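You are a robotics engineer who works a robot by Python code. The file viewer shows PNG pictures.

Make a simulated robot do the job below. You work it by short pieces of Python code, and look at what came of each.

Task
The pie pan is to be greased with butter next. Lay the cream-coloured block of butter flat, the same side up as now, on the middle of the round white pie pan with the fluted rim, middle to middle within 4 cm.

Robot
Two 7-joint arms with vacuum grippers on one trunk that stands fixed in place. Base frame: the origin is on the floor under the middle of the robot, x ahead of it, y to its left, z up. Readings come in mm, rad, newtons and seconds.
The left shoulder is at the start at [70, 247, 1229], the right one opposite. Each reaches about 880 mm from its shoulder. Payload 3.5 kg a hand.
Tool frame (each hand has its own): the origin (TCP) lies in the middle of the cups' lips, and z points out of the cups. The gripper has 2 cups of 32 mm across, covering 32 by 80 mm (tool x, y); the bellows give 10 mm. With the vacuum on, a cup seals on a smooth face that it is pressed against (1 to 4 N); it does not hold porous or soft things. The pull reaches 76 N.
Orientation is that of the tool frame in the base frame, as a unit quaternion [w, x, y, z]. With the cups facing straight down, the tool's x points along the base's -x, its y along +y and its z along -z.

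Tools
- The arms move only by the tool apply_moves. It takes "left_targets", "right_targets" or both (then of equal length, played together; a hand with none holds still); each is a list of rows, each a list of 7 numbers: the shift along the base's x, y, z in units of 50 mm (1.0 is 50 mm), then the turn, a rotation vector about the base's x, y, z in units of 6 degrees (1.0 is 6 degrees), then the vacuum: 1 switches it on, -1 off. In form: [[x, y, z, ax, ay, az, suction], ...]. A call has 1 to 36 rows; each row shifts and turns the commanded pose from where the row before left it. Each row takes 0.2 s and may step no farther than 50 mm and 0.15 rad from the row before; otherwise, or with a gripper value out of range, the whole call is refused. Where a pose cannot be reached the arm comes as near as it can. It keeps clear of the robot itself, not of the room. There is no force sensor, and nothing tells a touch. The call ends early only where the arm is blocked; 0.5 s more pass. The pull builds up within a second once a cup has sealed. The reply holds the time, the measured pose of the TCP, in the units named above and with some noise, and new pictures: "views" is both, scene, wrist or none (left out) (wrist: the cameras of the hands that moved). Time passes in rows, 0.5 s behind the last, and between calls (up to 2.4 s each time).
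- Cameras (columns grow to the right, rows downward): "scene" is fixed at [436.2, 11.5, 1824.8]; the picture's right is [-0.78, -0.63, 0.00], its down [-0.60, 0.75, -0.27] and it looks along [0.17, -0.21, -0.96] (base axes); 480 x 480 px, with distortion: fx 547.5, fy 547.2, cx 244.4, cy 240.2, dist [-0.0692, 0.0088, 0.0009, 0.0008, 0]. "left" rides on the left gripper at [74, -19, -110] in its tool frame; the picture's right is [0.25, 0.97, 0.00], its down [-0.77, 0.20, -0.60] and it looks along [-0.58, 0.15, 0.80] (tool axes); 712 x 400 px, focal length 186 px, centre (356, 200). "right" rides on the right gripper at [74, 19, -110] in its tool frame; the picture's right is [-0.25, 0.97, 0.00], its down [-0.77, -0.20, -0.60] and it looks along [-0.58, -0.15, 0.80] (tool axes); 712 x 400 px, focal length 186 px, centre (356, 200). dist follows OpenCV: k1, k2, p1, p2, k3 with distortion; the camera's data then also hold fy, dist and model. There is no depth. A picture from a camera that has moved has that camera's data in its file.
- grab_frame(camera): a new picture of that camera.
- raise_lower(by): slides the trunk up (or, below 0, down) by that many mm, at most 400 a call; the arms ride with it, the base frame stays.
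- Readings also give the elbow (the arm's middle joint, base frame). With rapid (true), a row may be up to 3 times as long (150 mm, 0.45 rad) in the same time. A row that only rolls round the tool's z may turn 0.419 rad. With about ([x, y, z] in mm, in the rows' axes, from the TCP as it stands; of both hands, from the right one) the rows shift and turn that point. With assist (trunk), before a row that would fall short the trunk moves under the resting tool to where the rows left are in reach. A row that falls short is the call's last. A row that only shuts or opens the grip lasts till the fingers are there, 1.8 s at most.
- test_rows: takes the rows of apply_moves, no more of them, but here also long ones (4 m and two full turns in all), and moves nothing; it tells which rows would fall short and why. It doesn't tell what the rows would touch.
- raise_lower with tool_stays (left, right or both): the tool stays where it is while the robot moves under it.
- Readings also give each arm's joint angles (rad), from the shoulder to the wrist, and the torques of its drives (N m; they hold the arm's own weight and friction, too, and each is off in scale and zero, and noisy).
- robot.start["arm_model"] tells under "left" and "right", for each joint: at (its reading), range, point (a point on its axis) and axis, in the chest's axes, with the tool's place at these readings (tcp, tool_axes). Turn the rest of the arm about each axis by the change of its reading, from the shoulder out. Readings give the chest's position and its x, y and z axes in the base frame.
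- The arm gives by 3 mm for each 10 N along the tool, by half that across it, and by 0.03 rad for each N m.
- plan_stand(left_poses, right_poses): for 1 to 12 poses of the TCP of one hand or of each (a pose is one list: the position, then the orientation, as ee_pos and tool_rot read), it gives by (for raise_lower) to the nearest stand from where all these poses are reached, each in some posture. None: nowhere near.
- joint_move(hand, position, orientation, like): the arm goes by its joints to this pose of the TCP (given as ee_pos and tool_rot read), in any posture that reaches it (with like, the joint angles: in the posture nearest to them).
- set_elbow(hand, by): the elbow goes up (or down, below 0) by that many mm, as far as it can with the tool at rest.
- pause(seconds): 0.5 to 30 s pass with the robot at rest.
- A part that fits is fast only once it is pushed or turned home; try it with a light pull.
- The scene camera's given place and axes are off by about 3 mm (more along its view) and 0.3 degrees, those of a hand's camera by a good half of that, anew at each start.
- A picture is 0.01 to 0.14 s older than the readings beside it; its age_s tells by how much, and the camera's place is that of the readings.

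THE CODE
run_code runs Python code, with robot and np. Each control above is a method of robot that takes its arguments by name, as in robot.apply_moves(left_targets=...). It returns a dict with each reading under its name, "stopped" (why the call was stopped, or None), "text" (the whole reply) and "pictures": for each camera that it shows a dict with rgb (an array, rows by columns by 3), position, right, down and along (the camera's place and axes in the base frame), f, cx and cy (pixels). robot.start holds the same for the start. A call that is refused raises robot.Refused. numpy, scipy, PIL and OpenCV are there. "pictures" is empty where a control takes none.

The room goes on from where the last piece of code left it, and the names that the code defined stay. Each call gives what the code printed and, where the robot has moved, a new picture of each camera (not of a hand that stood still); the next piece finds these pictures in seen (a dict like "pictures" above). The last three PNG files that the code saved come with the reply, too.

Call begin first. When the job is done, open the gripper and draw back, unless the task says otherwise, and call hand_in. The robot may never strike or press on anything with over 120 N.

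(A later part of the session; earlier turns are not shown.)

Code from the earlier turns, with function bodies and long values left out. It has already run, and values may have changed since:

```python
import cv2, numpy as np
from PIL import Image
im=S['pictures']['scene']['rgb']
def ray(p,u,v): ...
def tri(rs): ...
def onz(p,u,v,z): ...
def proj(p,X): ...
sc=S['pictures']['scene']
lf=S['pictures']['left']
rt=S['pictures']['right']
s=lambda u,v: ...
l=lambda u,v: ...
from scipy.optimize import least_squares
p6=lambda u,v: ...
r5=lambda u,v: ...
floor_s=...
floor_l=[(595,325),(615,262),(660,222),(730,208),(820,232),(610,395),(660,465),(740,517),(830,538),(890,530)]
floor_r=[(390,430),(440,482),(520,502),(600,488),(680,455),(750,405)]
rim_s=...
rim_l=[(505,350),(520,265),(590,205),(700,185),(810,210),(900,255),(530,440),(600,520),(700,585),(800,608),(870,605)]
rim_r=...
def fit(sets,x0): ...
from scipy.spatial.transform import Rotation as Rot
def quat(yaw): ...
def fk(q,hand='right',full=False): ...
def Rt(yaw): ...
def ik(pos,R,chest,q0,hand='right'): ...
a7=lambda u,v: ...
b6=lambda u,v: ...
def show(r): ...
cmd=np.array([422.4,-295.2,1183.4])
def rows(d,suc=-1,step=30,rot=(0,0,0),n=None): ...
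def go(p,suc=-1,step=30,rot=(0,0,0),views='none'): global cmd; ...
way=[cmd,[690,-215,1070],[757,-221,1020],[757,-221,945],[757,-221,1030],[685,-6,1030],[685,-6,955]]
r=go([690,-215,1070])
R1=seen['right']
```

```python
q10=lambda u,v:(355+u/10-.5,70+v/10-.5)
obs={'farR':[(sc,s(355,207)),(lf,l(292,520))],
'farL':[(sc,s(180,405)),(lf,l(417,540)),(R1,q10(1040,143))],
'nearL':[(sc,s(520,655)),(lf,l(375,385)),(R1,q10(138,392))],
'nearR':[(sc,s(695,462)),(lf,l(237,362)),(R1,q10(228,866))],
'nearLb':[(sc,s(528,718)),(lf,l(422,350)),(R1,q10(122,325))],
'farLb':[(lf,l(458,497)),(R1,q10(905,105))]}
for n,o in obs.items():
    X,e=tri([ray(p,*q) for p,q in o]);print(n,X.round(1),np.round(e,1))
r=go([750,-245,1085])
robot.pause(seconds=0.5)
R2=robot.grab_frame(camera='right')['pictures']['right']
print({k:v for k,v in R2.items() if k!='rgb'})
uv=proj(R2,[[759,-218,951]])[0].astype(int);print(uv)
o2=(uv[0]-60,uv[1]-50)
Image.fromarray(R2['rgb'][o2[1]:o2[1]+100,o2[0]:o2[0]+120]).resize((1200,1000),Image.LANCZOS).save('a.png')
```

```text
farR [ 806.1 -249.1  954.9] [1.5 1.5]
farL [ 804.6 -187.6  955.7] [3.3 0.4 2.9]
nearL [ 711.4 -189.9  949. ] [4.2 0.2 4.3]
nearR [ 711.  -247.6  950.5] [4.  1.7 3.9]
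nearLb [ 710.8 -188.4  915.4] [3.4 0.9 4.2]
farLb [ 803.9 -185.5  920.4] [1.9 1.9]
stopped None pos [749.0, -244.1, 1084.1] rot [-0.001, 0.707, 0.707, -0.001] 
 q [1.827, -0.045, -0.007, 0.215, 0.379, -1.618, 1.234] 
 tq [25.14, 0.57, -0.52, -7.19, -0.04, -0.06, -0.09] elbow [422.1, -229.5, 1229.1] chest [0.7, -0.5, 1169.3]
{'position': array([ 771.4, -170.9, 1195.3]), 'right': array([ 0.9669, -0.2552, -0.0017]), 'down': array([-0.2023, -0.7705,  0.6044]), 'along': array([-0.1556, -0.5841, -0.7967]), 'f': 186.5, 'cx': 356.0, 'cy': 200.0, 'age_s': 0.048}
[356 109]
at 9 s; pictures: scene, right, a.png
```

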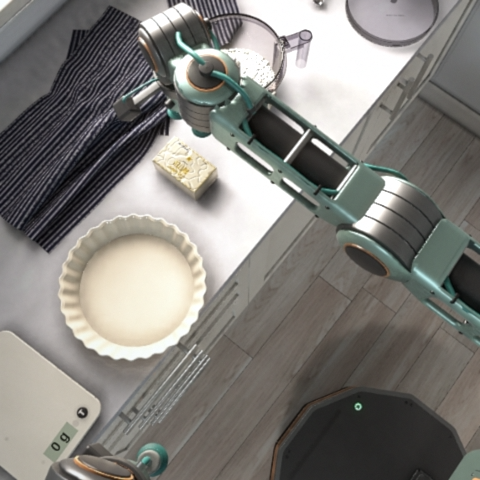

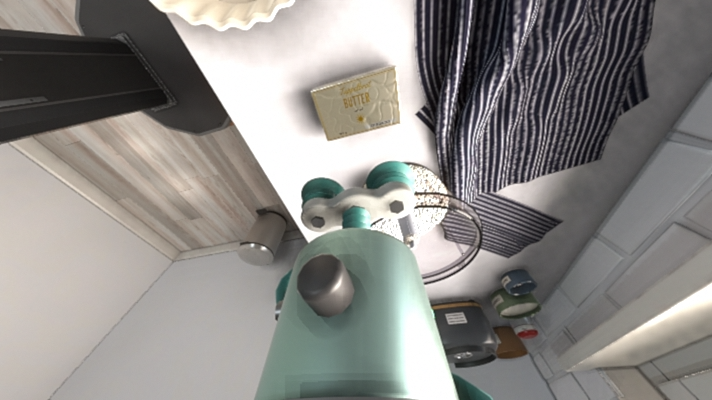

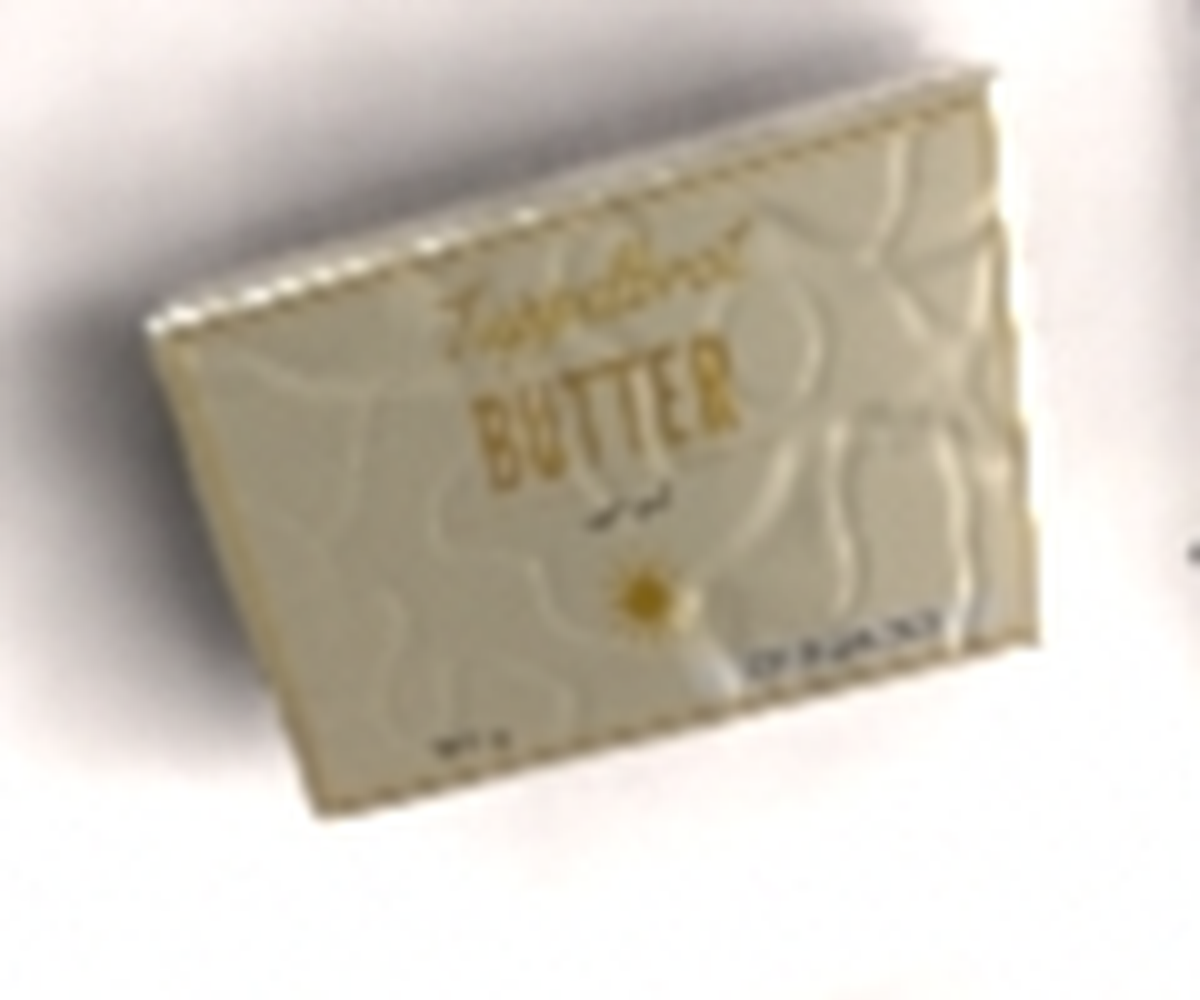

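```python
w10=lambda u,v:(o2[0]+u/10-.5,o2[1]+v/10-.5)
obs['farR'].append((R2,w10(1045,645)));obs['farL'].append((R2,w10(1000,70)));obs['nearL'].append((R2,w10(142,325)));obs['nearR'].append((R2,w10(315,824)))
obs['nearRb']=[(sc,s(705,535)),(lf,l(300,320))]
for a,b in [((1040,143),(1000,70)),((138,392),(142,325)),((228,866),(315,824)),((597,657),(645,598))]:
    print(tri([ray(R1,*q10(*a)),ray(R2,*w10(*b))]))
def adj(p,d):
    B=np.array([p['right'],p['down'],p['along']]).T
    B2=B@Rot.from_rotvec(d[3:]).as_matrix()
    q=dict(p);q['position']=p['position']+B@d[:3];q['right'],q['down'],q['along']=B2.T;return q
sg={'farR':(1,-1,0),'farL':(1,1,0),'nearL':(-1,1,0),'nearR':(-1,-1,0),'nearLb':(-1,1,1),'farLb':(1,1,1),'nearRb':(-1,-1,1)}
def corner(x,n):
    a,b,c=sg[n];return np.array(x[:3])+Rot.from_euler('z',x[3]).apply([a*x[4]/2,b*x[5]/2,-c*x[6]])
def f(x):
    ds,dl,dr=x[7:13],x[13:19],x[19:25];res=[]
    for n,o in obs.items():
        for p,q in o:
            d=ds if p is sc else dl if p is lf else dr
            res+=list((proj(adj(p,d),corner(x,n))[0]-q)/0.6)
    res+=list(ds/[2.5,2.5,4,.005,.005,.005])+list(dl/[1.7,1.7,2.5,.004,.004,.004])+list(dr/[1.7,1.7,2.5,.004,.004,.004])
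    return np.array(res)
sol=least_squares(f,[759,-218,951,0,94,58,38]+[0]*18,x_scale='jac')
print(sol.x[:7].round(3),np.sqrt(np.diag(np.linalg.inv(sol.jac.T@sol.jac)))[:7].round(2),sol.x[7:].round(3),np.std(sol.fun))
scA,lfA,rtA=adj(sc,sol.x[7:13]),adj(lf,sol.x[13:19]),adj(rt,sol.x[19:25])
print('floor',fit([(scA,[p6(*q) for q in floor_s]),(lfA,[l(*q) for q in floor_l]),(rtA,[r5(*q) for q in floor_r])],[690,0,915,100]))
print('rim',fit([(scA,[p6(*q) for q in rim_s]),(lfA,[l(*q) for q in rim_l]),(rtA,[r5(*q) for q in rim_r])],[690,0,955,120]))
```

```text
(array([ 811.53086719, -187.78891175,  941.87853769]), [np.float64(0.07273814050349517), np.float64(0.07273814050348136)])
(array([ 712.02158406, -185.82971833,  948.8101486 ]), [np.float64(0.19825159155008037), np.float64(0.19825159155003272)])
(array([ 710.90844394, -245.87394438,  946.48663485]), [np.float64(0.7138045770907682), np.float64(0.7138045770907461)])
(array([ 760.56269636, -230.12028054,  945.5860204 ]), [np.float64(0.07980309137955141), np.float64(0.0798030913794034)])
[ 7.60785e+02 -2.18689e+02  9.47529e+02 -1.40000e-02  9.75670e+01
  5.95490e+01  3.88130e+01] [1.73 1.94 2.41 0.   0.62 0.5  1.04] [-8.770e-01  9.210e-01 -2.343e+00 -2.000e-03 -3.000e-03  3.000e-03
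  7.630e-01 -3.020e-01  4.830e-01  2.000e-03  3.000e-03  1.000e-03
  6.290e-01  1.052e+00  1.465e+00 -2.000e-03  0.000e+00  3.000e-03] 0.747410898981061
floor (array([687.7,  -2.8, 916.9,  97.4]), np.float64(1.69))
rim (array([686.8,  -1.8, 953.7, 120.5]), np.float64(2.05))
at 9 s; pictures: none, as the robot has not moved
```

```python
r=go([752,-218,1040],step=20)
r=go([757,-218,968],step=15)
L=robot.grab_frame(camera='left')['pictures']['left']
Image.fromarray(L['rgb'][140:280,90:270]).resize((1080,840),Image.LANCZOS).save('a.png')
R3=robot.grab_frame(camera='right')['pictures']['right']
Image.fromarray(R3['rgb'][100:260,260:460]).resize((1000,800),Image.LANCZOS).save('b.png')
```

```text
stopped None pos [751.5, -218.3, 1039.3] rot [-0.001, 0.708, 0.706, 0.0] 
 q [1.82, -0.082, 0.063, 0.332, 0.45, -1.48, 1.216] 
 tq [25.79, 1.14, -0.51, -7.11, 0.0, -0.07, -0.1] elbow [422.8, -215.4, 1226.6] chest [0.3, 0.9, 1169.1]
stopped None pos [757.5, -216.9, 970.4] rot [-0.001, 0.707, 0.707, 0.0] 
 q [1.695, -0.075, 0.073, 0.279, 0.379, -1.403, 1.281] 
 tq [25.9, 0.42, -0.37, -7.2, -0.03, -0.06, -0.06] elbow [427.8, -214.3, 1182.6] chest [0.2, 0.7, 1169.1]
at 11 s; pictures: scene, right, a.png, b.png
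```

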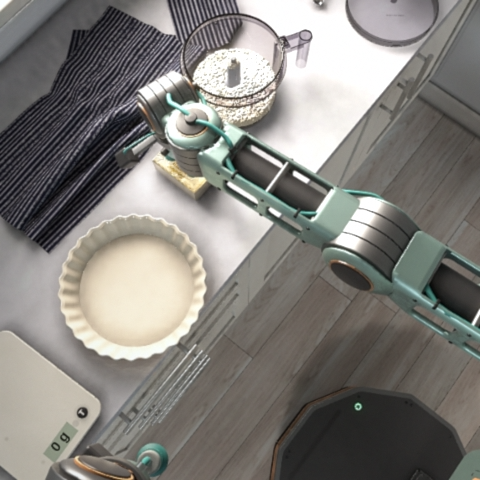

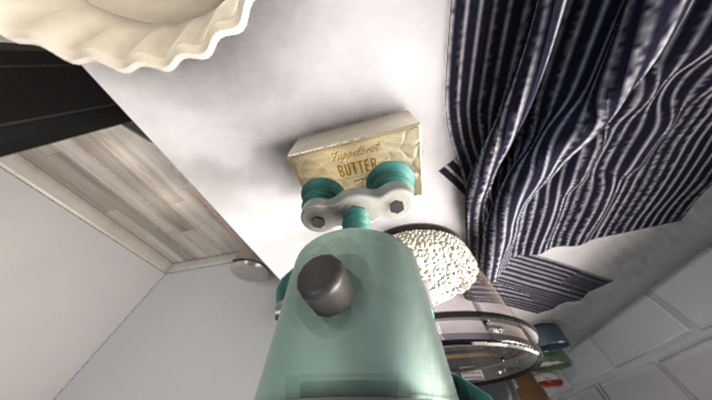

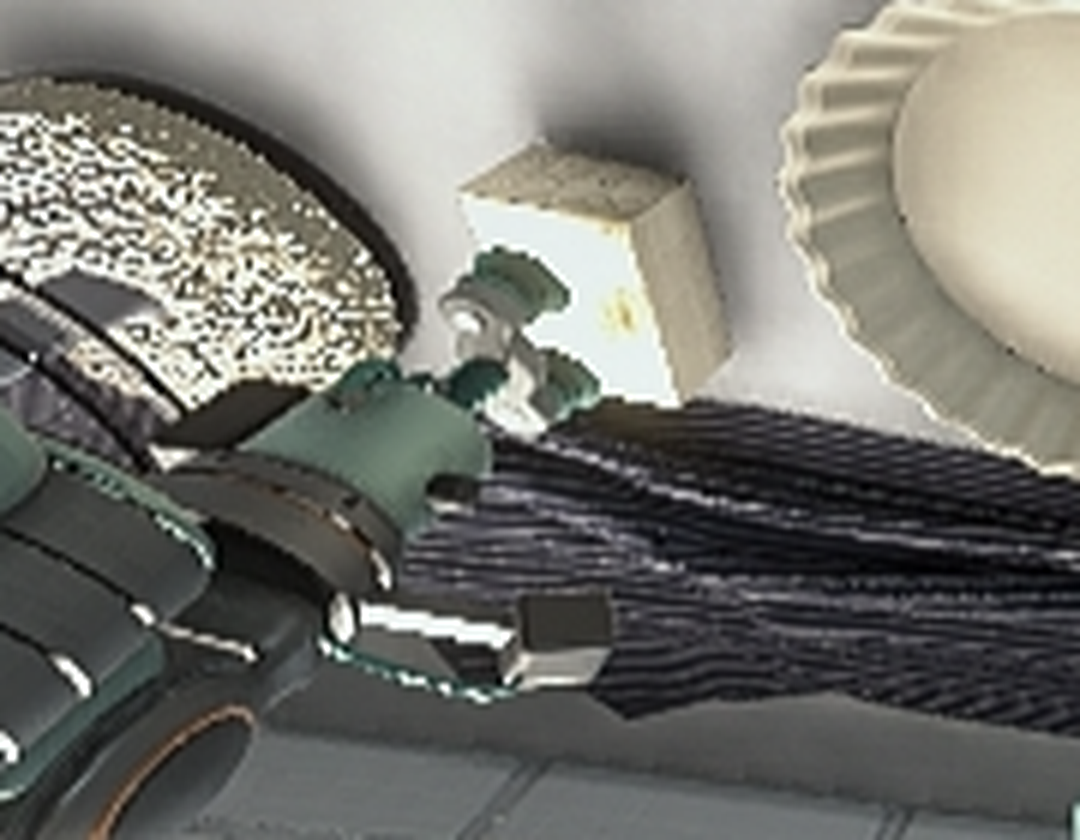

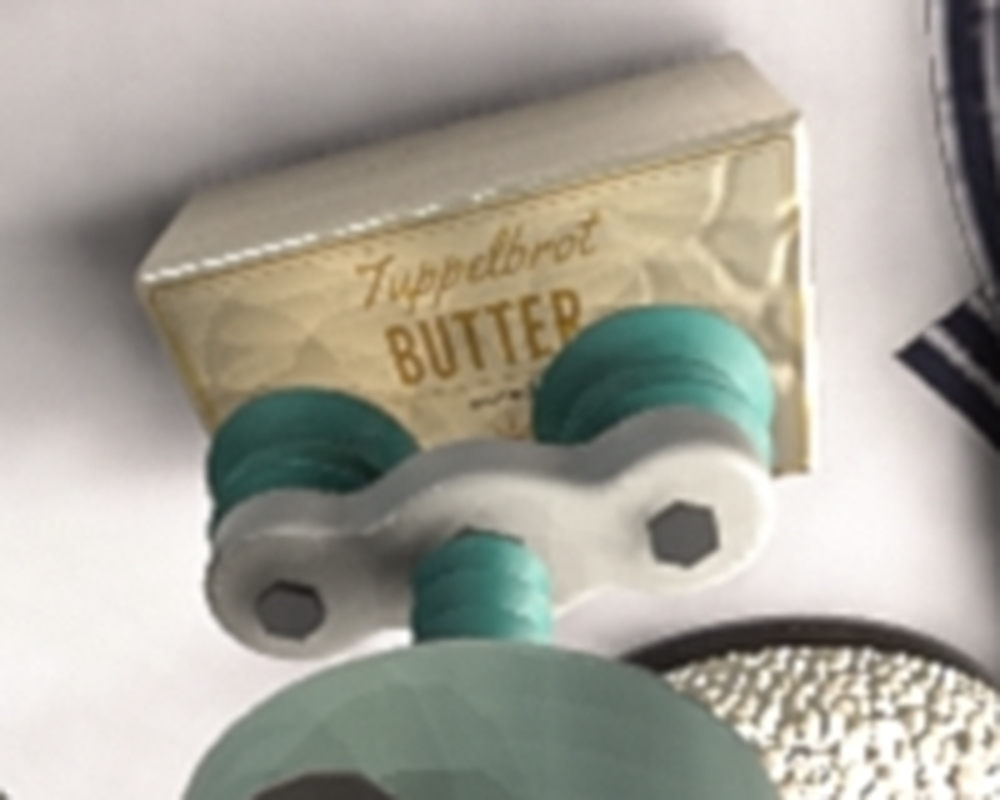

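```python
z5=lambda u,v:(260+u/5-.5,100+v/5-.5)
obs['farL'].append((R3,z5(803,112)));obs['nearL'].append((R3,z5(135,275)));obs['farR'].append((R3,z5(815,473)));obs['farLb'].append((R3,z5(738,50)));obs['nearLb'].append((R3,z5(192,192)))
sol=least_squares(f,sol.x,x_scale='jac')
print(sol.x[:7].round(3),np.sqrt(np.diag(np.linalg.inv(sol.jac.T@sol.jac)))[:7].round(2),sol.x[7:].round(3),np.std(sol.fun))
r=go([758,-218,950],step=5)
r=robot.pause(seconds=0.5);print(r['right_ee_pos'],r['right_joint torques'])
```

```text
[ 7.59070e+02 -2.18134e+02  9.49331e+02 -1.40000e-02  9.67620e+01
  5.95540e+01  3.79190e+01] [1.55 1.84 2.11 0.   0.5  0.43 0.77] [-8.360e-01  9.920e-01 -1.434e+00 -2.000e-03 -3.000e-03  3.000e-03
  5.110e-01 -2.800e-01  3.280e-01  2.000e-03  2.000e-03  1.000e-03
  5.350e-01  9.300e-01  9.930e-01 -4.000e-03 -3.000e-03 -0.000e+00] 0.8098524843090857
stopped None pos [758.2, -217.6, 950.1] rot [-0.001, 0.708, 0.706, 0.0] 
 q [1.663, -0.068, 0.063, 0.265, 0.311, -1.391, 1.34] 
 tq [25.73, 0.95, -0.1, -7.21, -0.03, -0.04, -0.12] elbow [427.1, -220.6, 1167.8] chest [0.3, -1.5, 1166.8]
[758.1, -217.6, 950.1] [26.05, 0.5, -0.33, -7.02, -0.09, -0.07, -0.04]
at 13 s; pictures: scene, right
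```

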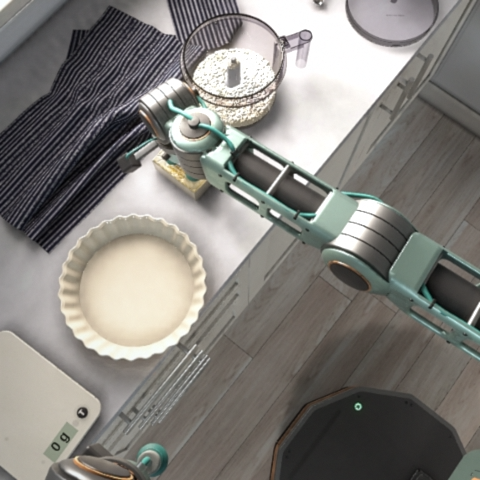

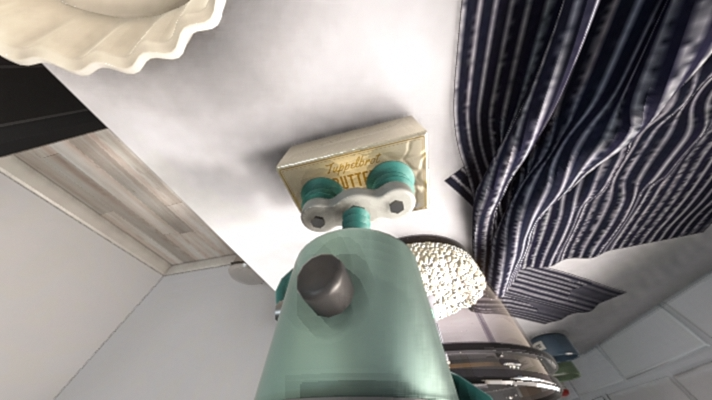

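```python
r=go([758,-218,944.5],suc=1,step=2)
r=robot.pause(seconds=1.2);print(r['right_ee_pos'],r['right_joint torques'])
R4=robot.grab_frame(camera='right')['pictures']['right']
Image.fromarray(R4['rgb'][100:260,260:460]).resize((1000,800),Image.LANCZOS).save('b.png')
```

```text
stopped None pos [758.6, -218.8, 949.8] rot [-0.001, 0.708, 0.706, 0.001] 
 q [1.656, -0.066, 0.061, 0.258, 0.304, -1.391, 1.347] 
 tq [-28.98, -0.45, 1.44, 19.62, -0.05, -0.5, -0.08] elbow [427.9, -224.8, 1167.8] chest [-1.3, -0.1, 1167.0]
[758.3, -217.8, 949.9] [-28.11, -0.04, 1.17, 18.99, 0.01, -0.39, -0.08]
at 15 s; pictures: scene, right, b.png
```

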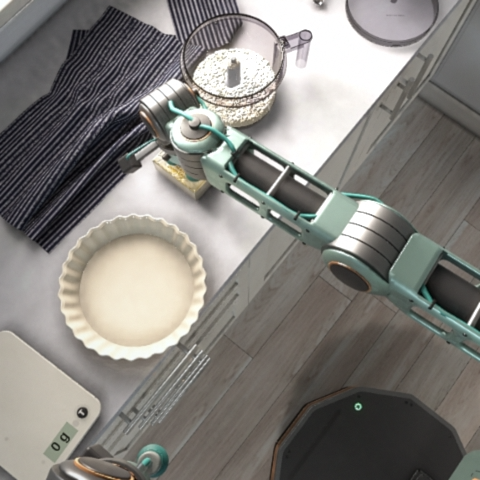

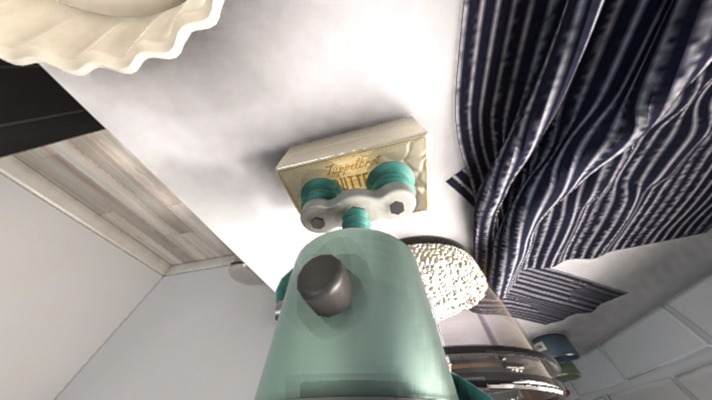

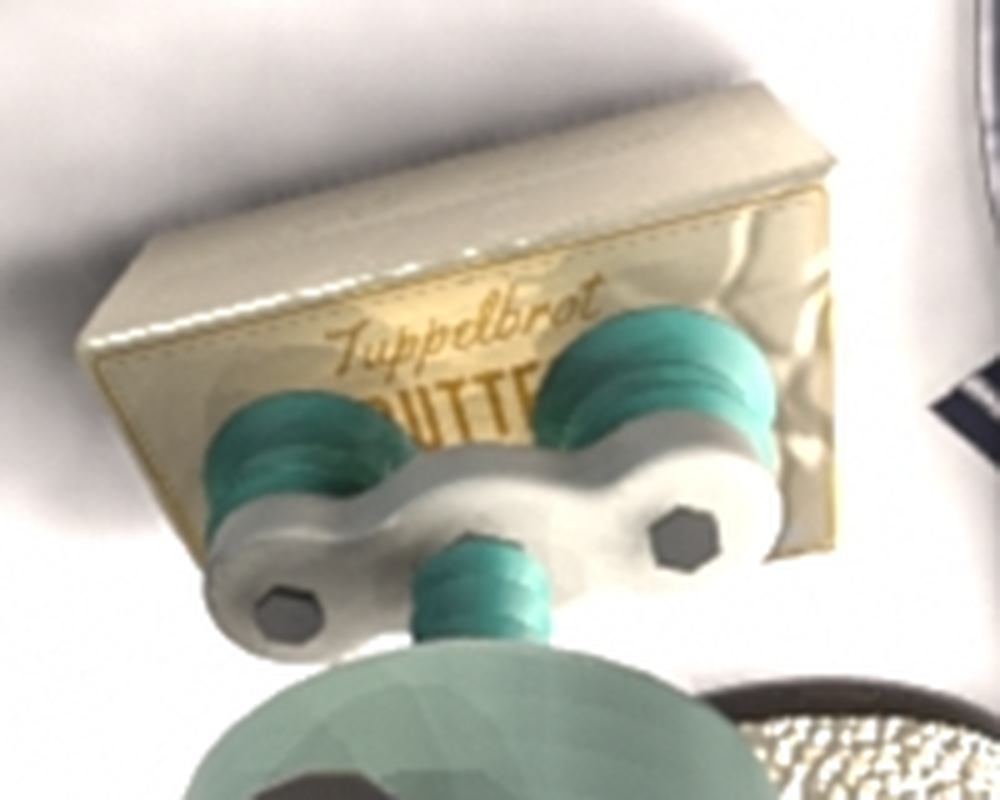

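```python
r=go([758,-218,950],suc=1,step=3)
r=go([757,-218,970],suc=1,step=5)
R5=robot.grab_frame(camera='right')['pictures']['right']
Image.fromarray(R5['rgb'][100:260,260:460]).resize((1000,800),Image.LANCZOS).save('b.png')
L=robot.grab_frame(camera='left')['pictures']['left']
Image.fromarray(L['rgb'][140:280,90:270]).resize((1080,840),Image.LANCZOS).save('a.png')
```

```text
stopped None pos [757.8, -218.4, 950.2] rot [-0.001, 0.708, 0.706, 0.0] 
 q [1.672, -0.068, 0.072, 0.283, 0.332, -1.381, 1.321] 
 tq [-22.71, 0.1, 0.98, 15.64, -0.14, -0.09, -0.05] elbow [428.4, -220.0, 1170.4] chest [-0.8, 0.7, 1166.8]
stopped None pos [758.1, -218.9, 971.9] rot [-0.001, 0.708, 0.706, 0.0] 
 q [1.712, -0.07, 0.072, 0.305, 0.351, -1.396, 1.306] 
 tq [-22.5, -0.32, 0.99, 16.0, -0.07, -0.1, -0.07] elbow [426.5, -218.7, 1188.9] chest [-0.8, 0.7, 1166.9]
at 17 s; pictures: scene, right, b.png, a.png
```

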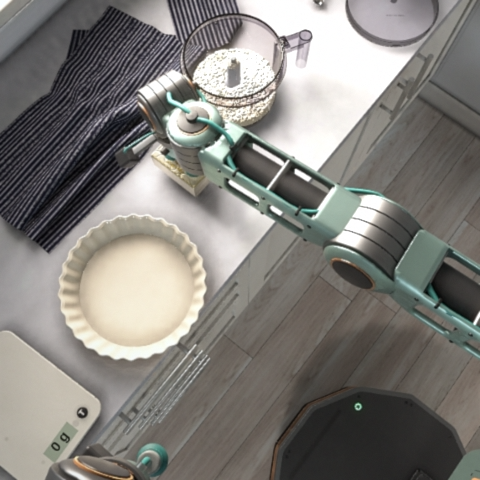

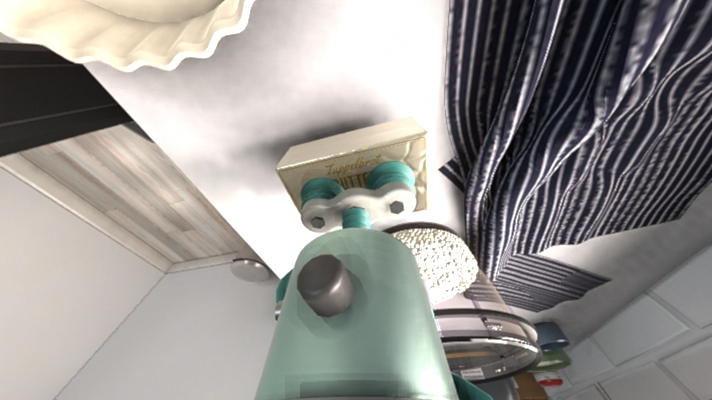

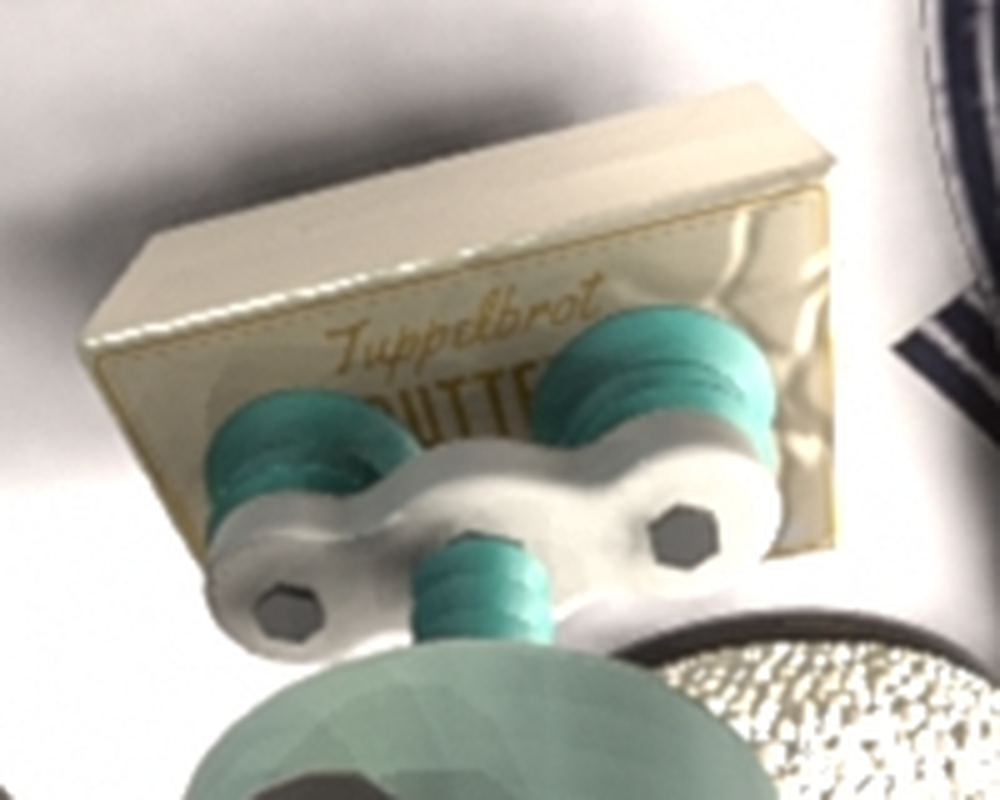

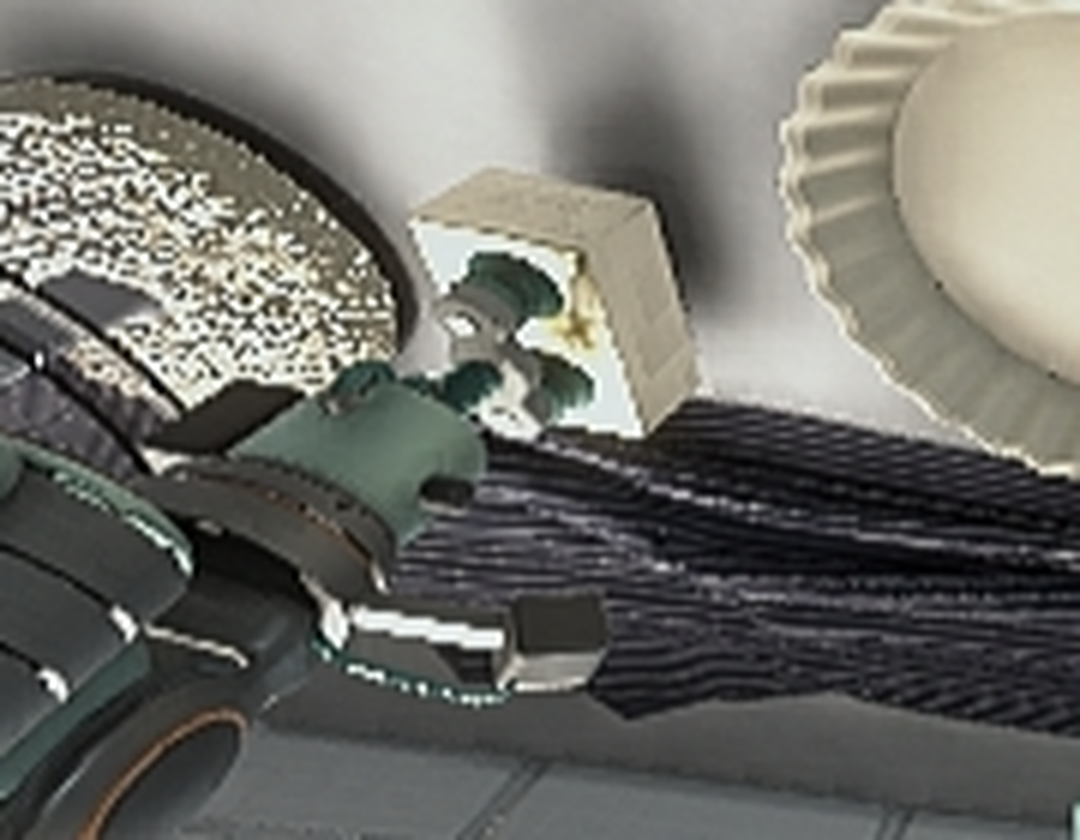

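```python
way=[cmd,[740,-212,1030],[686,-3,1030],[686,-3,950]]
t=robot.test_rows(right_targets=[list((np.array(b)-a)/50)+[0,0,0,1] for a,b in zip(way,way[1:])])['text'];print(t)
if 'every row' in t:
    r=go([740,-212,1030],suc=1,step=12)
    r=go([686,-3,1030],suc=1,step=15)
    L=robot.grab_frame(camera='left')['pictures']['left']
    Image.fromarray(L['rgb'][110:300,140:380]).resize((1200,950),Image.LANCZOS).save('a.png')
```

```text
every row is in reach
stopped None pos [740.3, -210.9, 1030.2] rot [-0.001, 0.708, 0.706, 0.0] 
 q [1.92, -0.072, 0.148, 0.553, 0.513, -1.34, 1.19] 
 tq [-22.39, -0.53, 0.42, 15.26, -0.16, -0.14, -0.02] elbow [415.4, -217.5, 1256.8] chest [-0.9, 0.9, 1166.9]
stopped None pos [685.9, -3.9, 1030.2] rot [-0.001, 0.708, 0.706, 0.0] 
 q [1.977, -0.365, 0.342, 0.611, 0.665, -1.286, 1.391] 
 tq [-20.06, -2.39, 1.2, 15.09, -0.13, -0.02, -0.1] elbow [385.7, -112.0, 1269.8] chest [-0.7, 0.6, 1166.9]
at 22 s; pictures: scene, right, a.png
```

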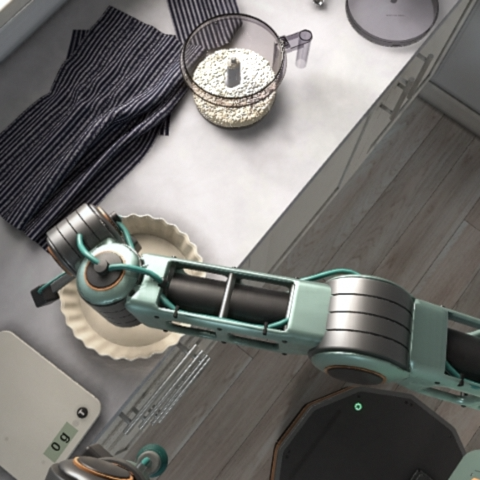

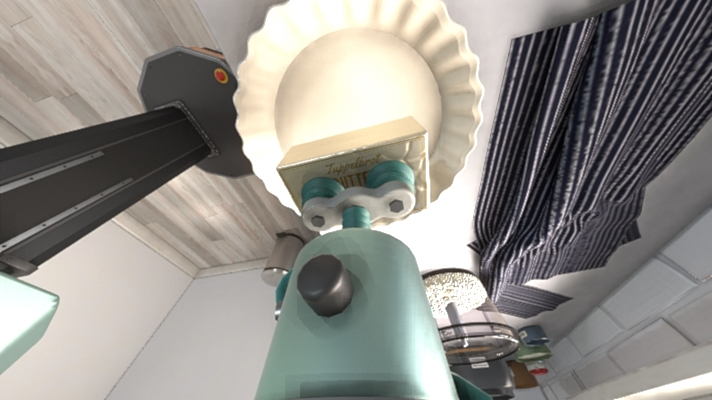

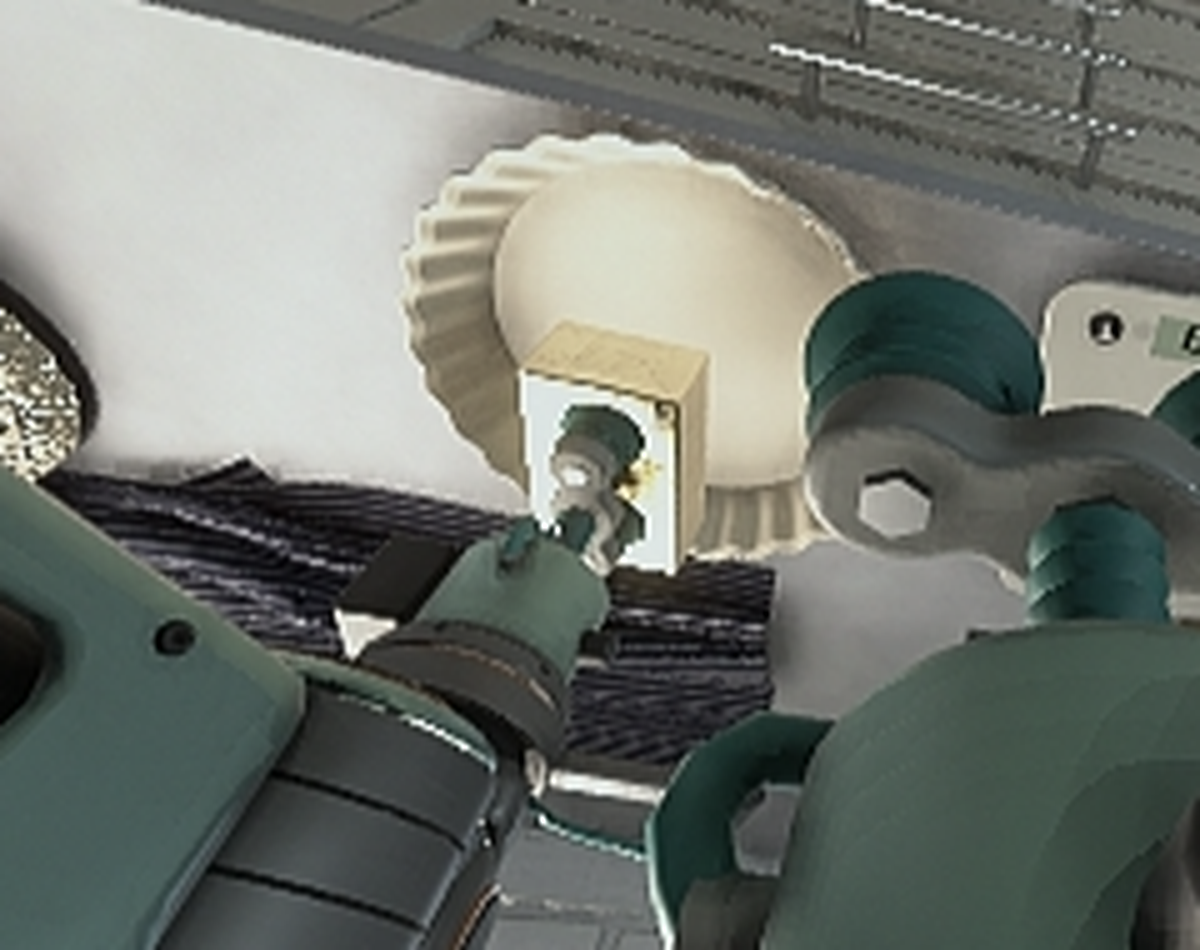

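```python
R6=adj(seen['right'],sol.x[19:25])
pts=[(275,110),(287,68),(320,38),(360,28),(400,37),(430,68),(441,105),(433,148)]
print(fit([(scA,[p6(*q) for q in floor_s]),(lfA,[l(*q) for q in floor_l]),(R6,pts)],[690,0,915,100]))
P=np.array([onz(R6,*q,917)[:2] for q in pts])
print(least_squares(lambda x:np.linalg.norm(P-x[:2],axis=1)-x[2],[686,0,97]).x)
r=go([686,-2,966],suc=1,step=8)
r=robot.pause(seconds=0.5);print(r['right_ee_pos'],r['right_joint torques'])
```

```text
(array([687.3,  -3.1, 915.6,  97.1]), np.float64(1.59))
[685.99104834  -2.32439602  95.94716295]
stopped None pos [686.0, -2.6, 965.7] rot [-0.001, 0.708, 0.706, 0.0] 
 q [1.88, -0.353, 0.374, 0.63, 0.667, -1.159, 1.395] 
 tq [-19.48, -1.94, 0.23, 14.51, -0.02, -0.08, -0.12] elbow [394.9, -110.8, 1238.0] chest [-0.8, 0.8, 1166.9]
[686.2, -2.6, 965.7] [-19.99, -2.6, 0.25, 14.57, -0.07, -0.08, -0.06]
at 25 s; pictures: scene, right
```

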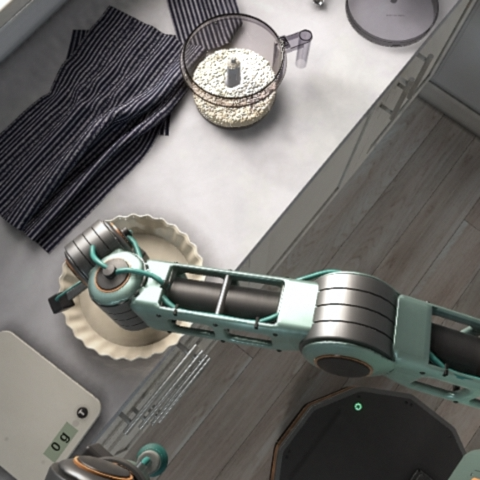

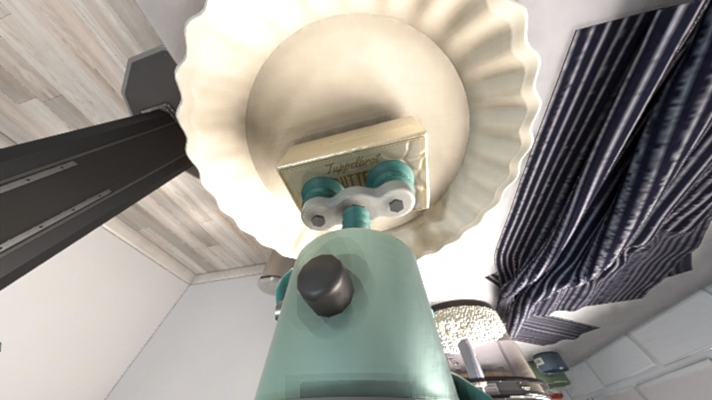

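```python
for z in (960,958,956,954,952,950,948):
    r=go([686,-2,z],suc=1,step=3)
    if r['right_joint torques'][3]>14.55+1.3 or r['right_ee_pos'][2]-z>2.2:
        print('contact at',z);break
r=robot.pause(seconds=0.5);print(r['right_ee_pos'],r['right_joint torques'])
```

```text
stopped None pos [686.2, -1.9, 962.2] rot [-0.001, 0.708, 0.706, 0.0] 
 q [1.869, -0.356, 0.37, 0.623, 0.661, -1.155, 1.398] 
 tq [-19.85, -2.33, 0.36, 14.1, -0.09, -0.1, -0.04] elbow [393.5, -112.7, 1236.4] chest [-0.7, 0.7, 1166.9]
contact at 960
[686.2, -1.9, 962.2] [-19.58, -1.5, 0.18, 14.42, -0.04, -0.09, -0.06]
at 26 s; pictures: scene, right
```

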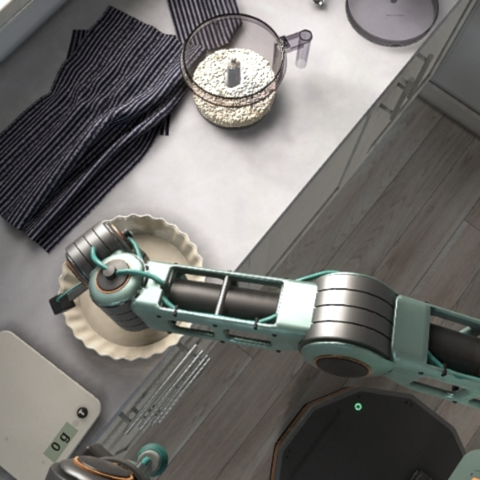

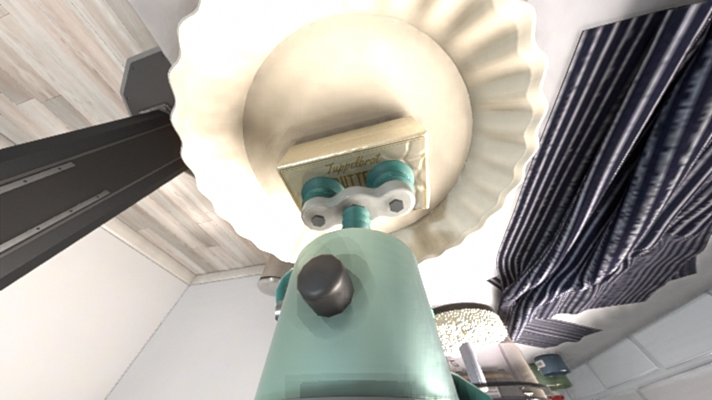

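```python
for z in (958,956,954,952,950,948):
    r=go([686,-2,z],suc=1,step=3)
    if r['right_joint torques'][3]>14.45+1.3 or r['right_ee_pos'][2]-z>5:
        print('contact at',z);break
r=robot.pause(seconds=0.5);print(r['right_ee_pos'],r['right_joint torques'])
```

```text
stopped None pos [686.3, -2.7, 958.9] rot [-0.001, 0.708, 0.706, 0.0] 
 q [1.864, -0.356, 0.368, 0.62, 0.66, -1.155, 1.398] 
 tq [-20.12, -2.23, 0.48, 14.56, -0.07, -0.02, -0.05] elbow [394.6, -112.9, 1236.0] chest [-0.7, 0.7, 1166.9]
stopped None pos [686.0, -2.3, 957.1] rot [-0.001, 0.708, 0.706, 0.001] 
 q [1.866, -0.354, 0.374, 0.628, 0.663, -1.145, 1.398] 
 tq [-19.89, -2.38, -0.44, 13.98, -0.14, -0.14, -0.02] elbow [397.2, -112.2, 1233.2] chest [-0.8, 0.6, 1166.9]
stopped None pos [686.1, -2.2, 957.0] rot [-0.001, 0.708, 0.706, 0.001] 
 q [1.862, -0.354, 0.372, 0.623, 0.661, -1.148, 1.398] 
 tq [-22.54, -2.68, -0.1, 15.51, -0.13, -0.2, -0.02] elbow [394.7, -113.4, 1236.2] chest [-1.2, 0.7, 1167.0]
stopped None pos [686.1, -2.2, 956.8] rot [-0.001, 0.708, 0.706, 0.001] 
 q [1.859, -0.356, 0.368, 0.62, 0.66, -1.15, 1.4] 
 tq [-26.52, -2.81, 0.1, 17.37, -0.17, -0.26, -0.04] elbow [395.4, -114.3, 1233.4] chest [-0.9, 0.2, 1166.8]
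contact at 952
[685.8, -3.0, 957.6] [-25.44, -2.49, 0.49, 17.22, -0.05, -0.17, -0.08]
at 29 s; pictures: scene, right
```

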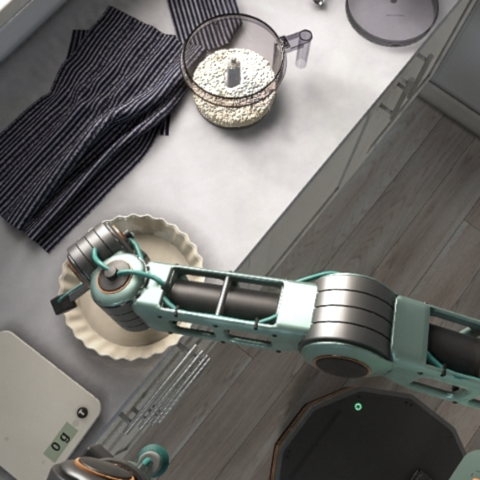

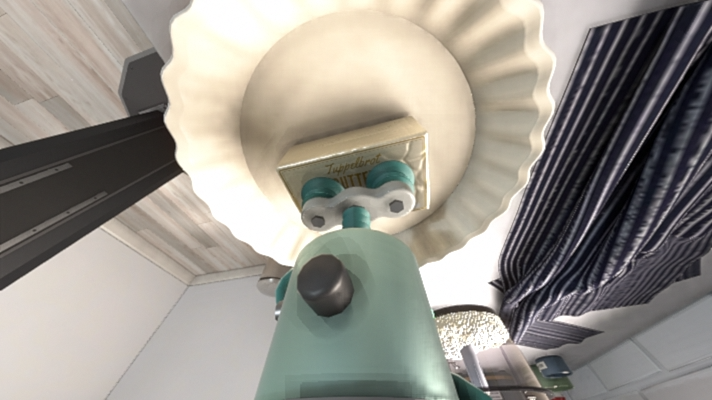

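```python
r=go([686,-2,954],suc=1,step=3)
r=go([686,-2,954],suc=-1)
r=robot.pause(seconds=1.5);print(r['right_ee_pos'],r['right_joint torques'])
if r['right_joint torques'][0]>10:
    r=go([686,-2,970],step=4)
    r=go([686,-2,1040],step=15)
```

```text
stopped None pos [685.3, -3.3, 957.4] rot [-0.001, 0.708, 0.706, 0.001] 
 q [1.862, -0.354, 0.374, 0.628, 0.663, -1.143, 1.396] 
 tq [-22.17, -2.73, 0.15, 15.43, -0.14, -0.37, -0.07] elbow [395.6, -111.6, 1232.7] chest [-0.6, 0.2, 1166.6]
stopped None pos [686.7, -2.6, 954.1] rot [-0.001, 0.708, 0.706, 0.0] 
 q [1.862, -0.353, 0.377, 0.632, 0.663, -1.138, 1.396] 
 tq [22.96, 3.83, 0.75, -6.16, -0.02, 0.07, -0.07] elbow [395.6, -111.6, 1232.7] chest [1.2, 0.1, 1166.0]
[686.7, -2.6, 954.4] [22.59, 3.1, 0.48, -6.46, -0.07, -0.03, -0.1]
stopped None pos [686.1, -2.0, 971.9] rot [-0.001, 0.708, 0.706, 0.001] 
 q [1.887, -0.356, 0.37, 0.627, 0.665, -1.169, 1.396] 
 tq [23.02, 2.89, 0.22, -6.97, -0.18, -0.16, -0.04] elbow [394.1, -111.3, 1241.4] chest [1.0, 0.1, 1166.1]
stopped None pos [687.2, -4.2, 1041.0] rot [-0.001, 0.708, 0.706, 0.001] 
 q [1.983, -0.368, 0.325, 0.592, 0.653, -1.314, 1.398] 
 tq [22.31, 3.79, -0.28, -7.31, -0.17, -0.15, -0.03] elbow [384.5, -110.2, 1270.5] chest [1.0, 0.1, 1166.1]
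at 34 s; pictures: scene, right
```

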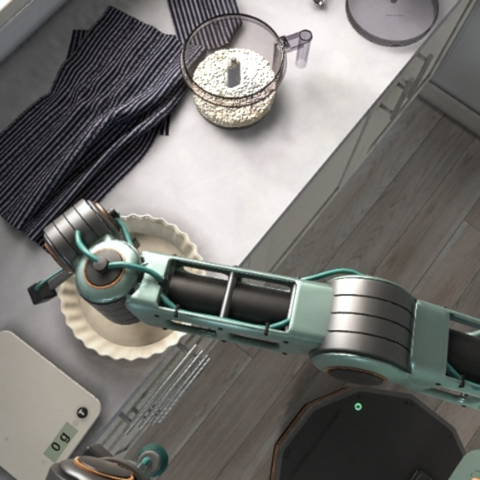

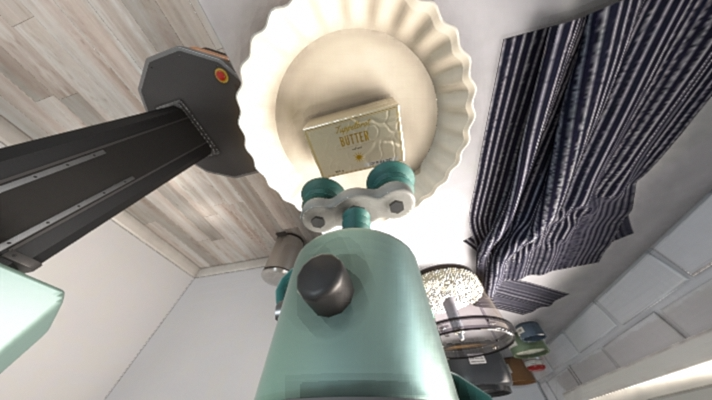

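```python
r=go([650,-130,1110],step=25)
r=go([450,-290,1180],step=30)
robot.pause(seconds=1)
F=robot.grab_frame(camera='scene')['pictures']['scene']
Image.fromarray(F['rgb'][200:375,45:220]).resize((1050,1050),Image.LANCZOS).save('p.png')
Image.fromarray(np.hstack([im,F['rgb']])).resize((1440,720),Image.LANCZOS).save('cmp.png')
```

```text
stopped None pos [651.6, -129.6, 1110.5] rot [-0.001, 0.708, 0.706, 0.001] 
 q [2.299, -0.063, 0.466, 1.089, 0.775, -1.134, 1.21] 
 tq [20.96, 2.85, 1.03, -6.87, -0.04, -0.19, -0.06] elbow [352.6, -208.4, 1383.2] chest [1.3, 0.3, 1166.1]
stopped None pos [452.1, -289.1, 1182.1] rot [-0.001, 0.708, 0.706, 0.001] 
 q [2.915, 0.41, 0.4, 1.934, 0.871, -0.953, 1.138] 
 tq [11.25, -4.35, 3.64, -6.25, 0.04, -0.19, -0.09] elbow [173.6, -377.5, 1489.1] chest [0.1, 0.6, 1170.5]
at 39 s; pictures: scene, right, p.png, cmp.png
```

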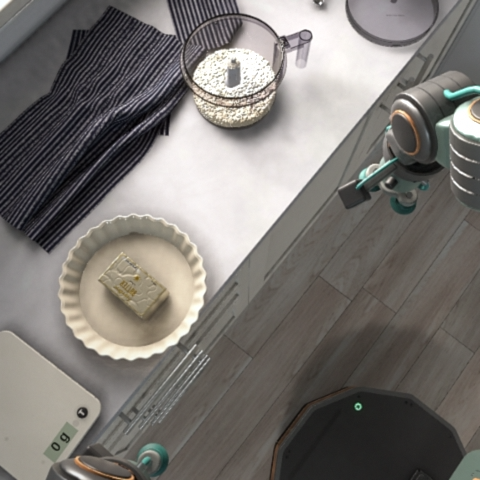

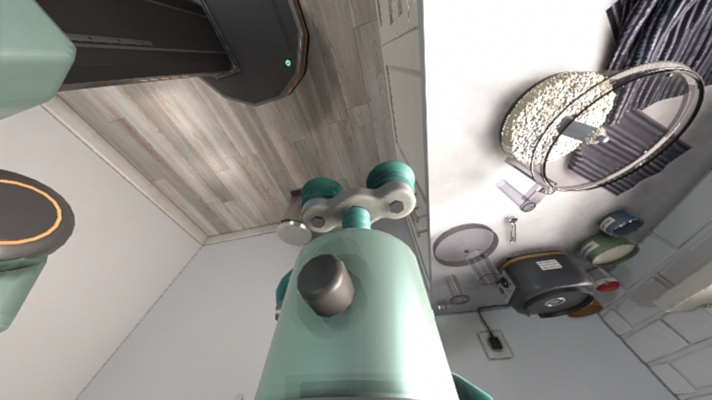

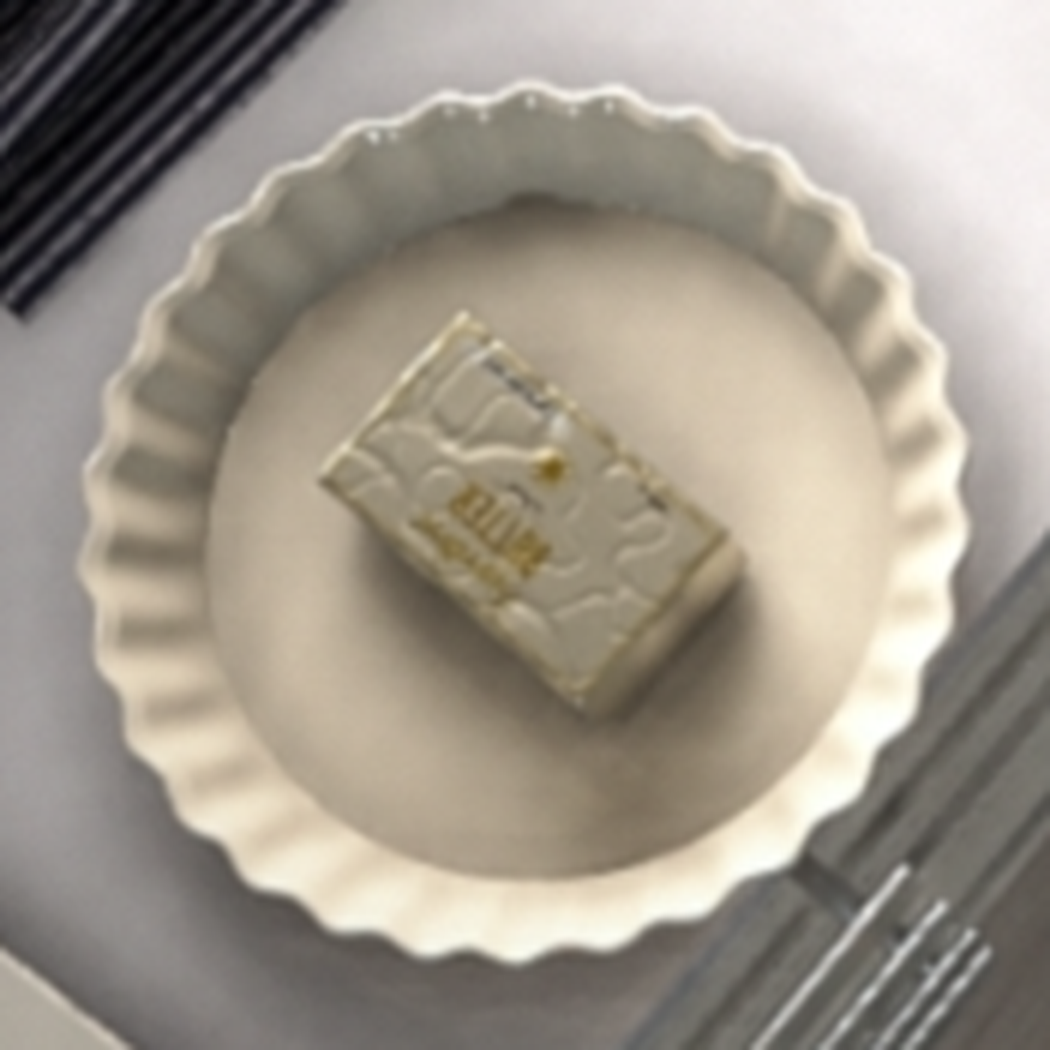

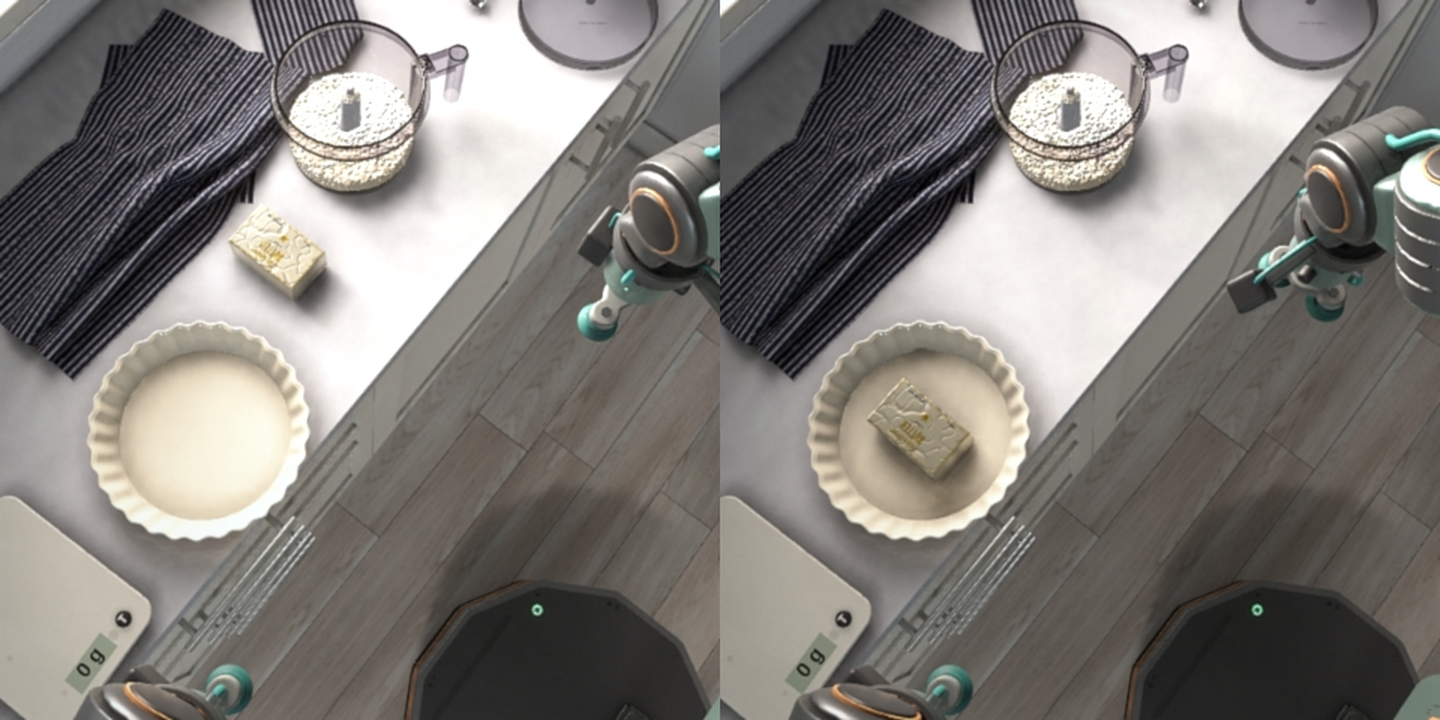

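```python
C=np.array([onz(scA,*p6(*q),955) for q in [(465,312),(318,482),(580,708),(730,532)]])
c=C.mean(0);pan=fit([(scA,[p6(*q) for q in rim_s]),(lfA,[l(*q) for q in rim_l])],[690,0,955,120])[0]
print(C.round(1),c,pan,np.linalg.norm(c[:2]-pan[:2]))
```

```text
[[736.2 -32.8 955. ]
 [735.7  27.8 955. ]
 [639.1  29.  955. ]
 [638.9 -32.2 955. ]] [687.4476659   -2.05250183 955.        ] [688.   -2.3 949.7 121.4] 0.6052506049966566
at 39 s; pictures: none, as the robot has not moved
```

Request:
hand_in()

```text
Handed in.
```

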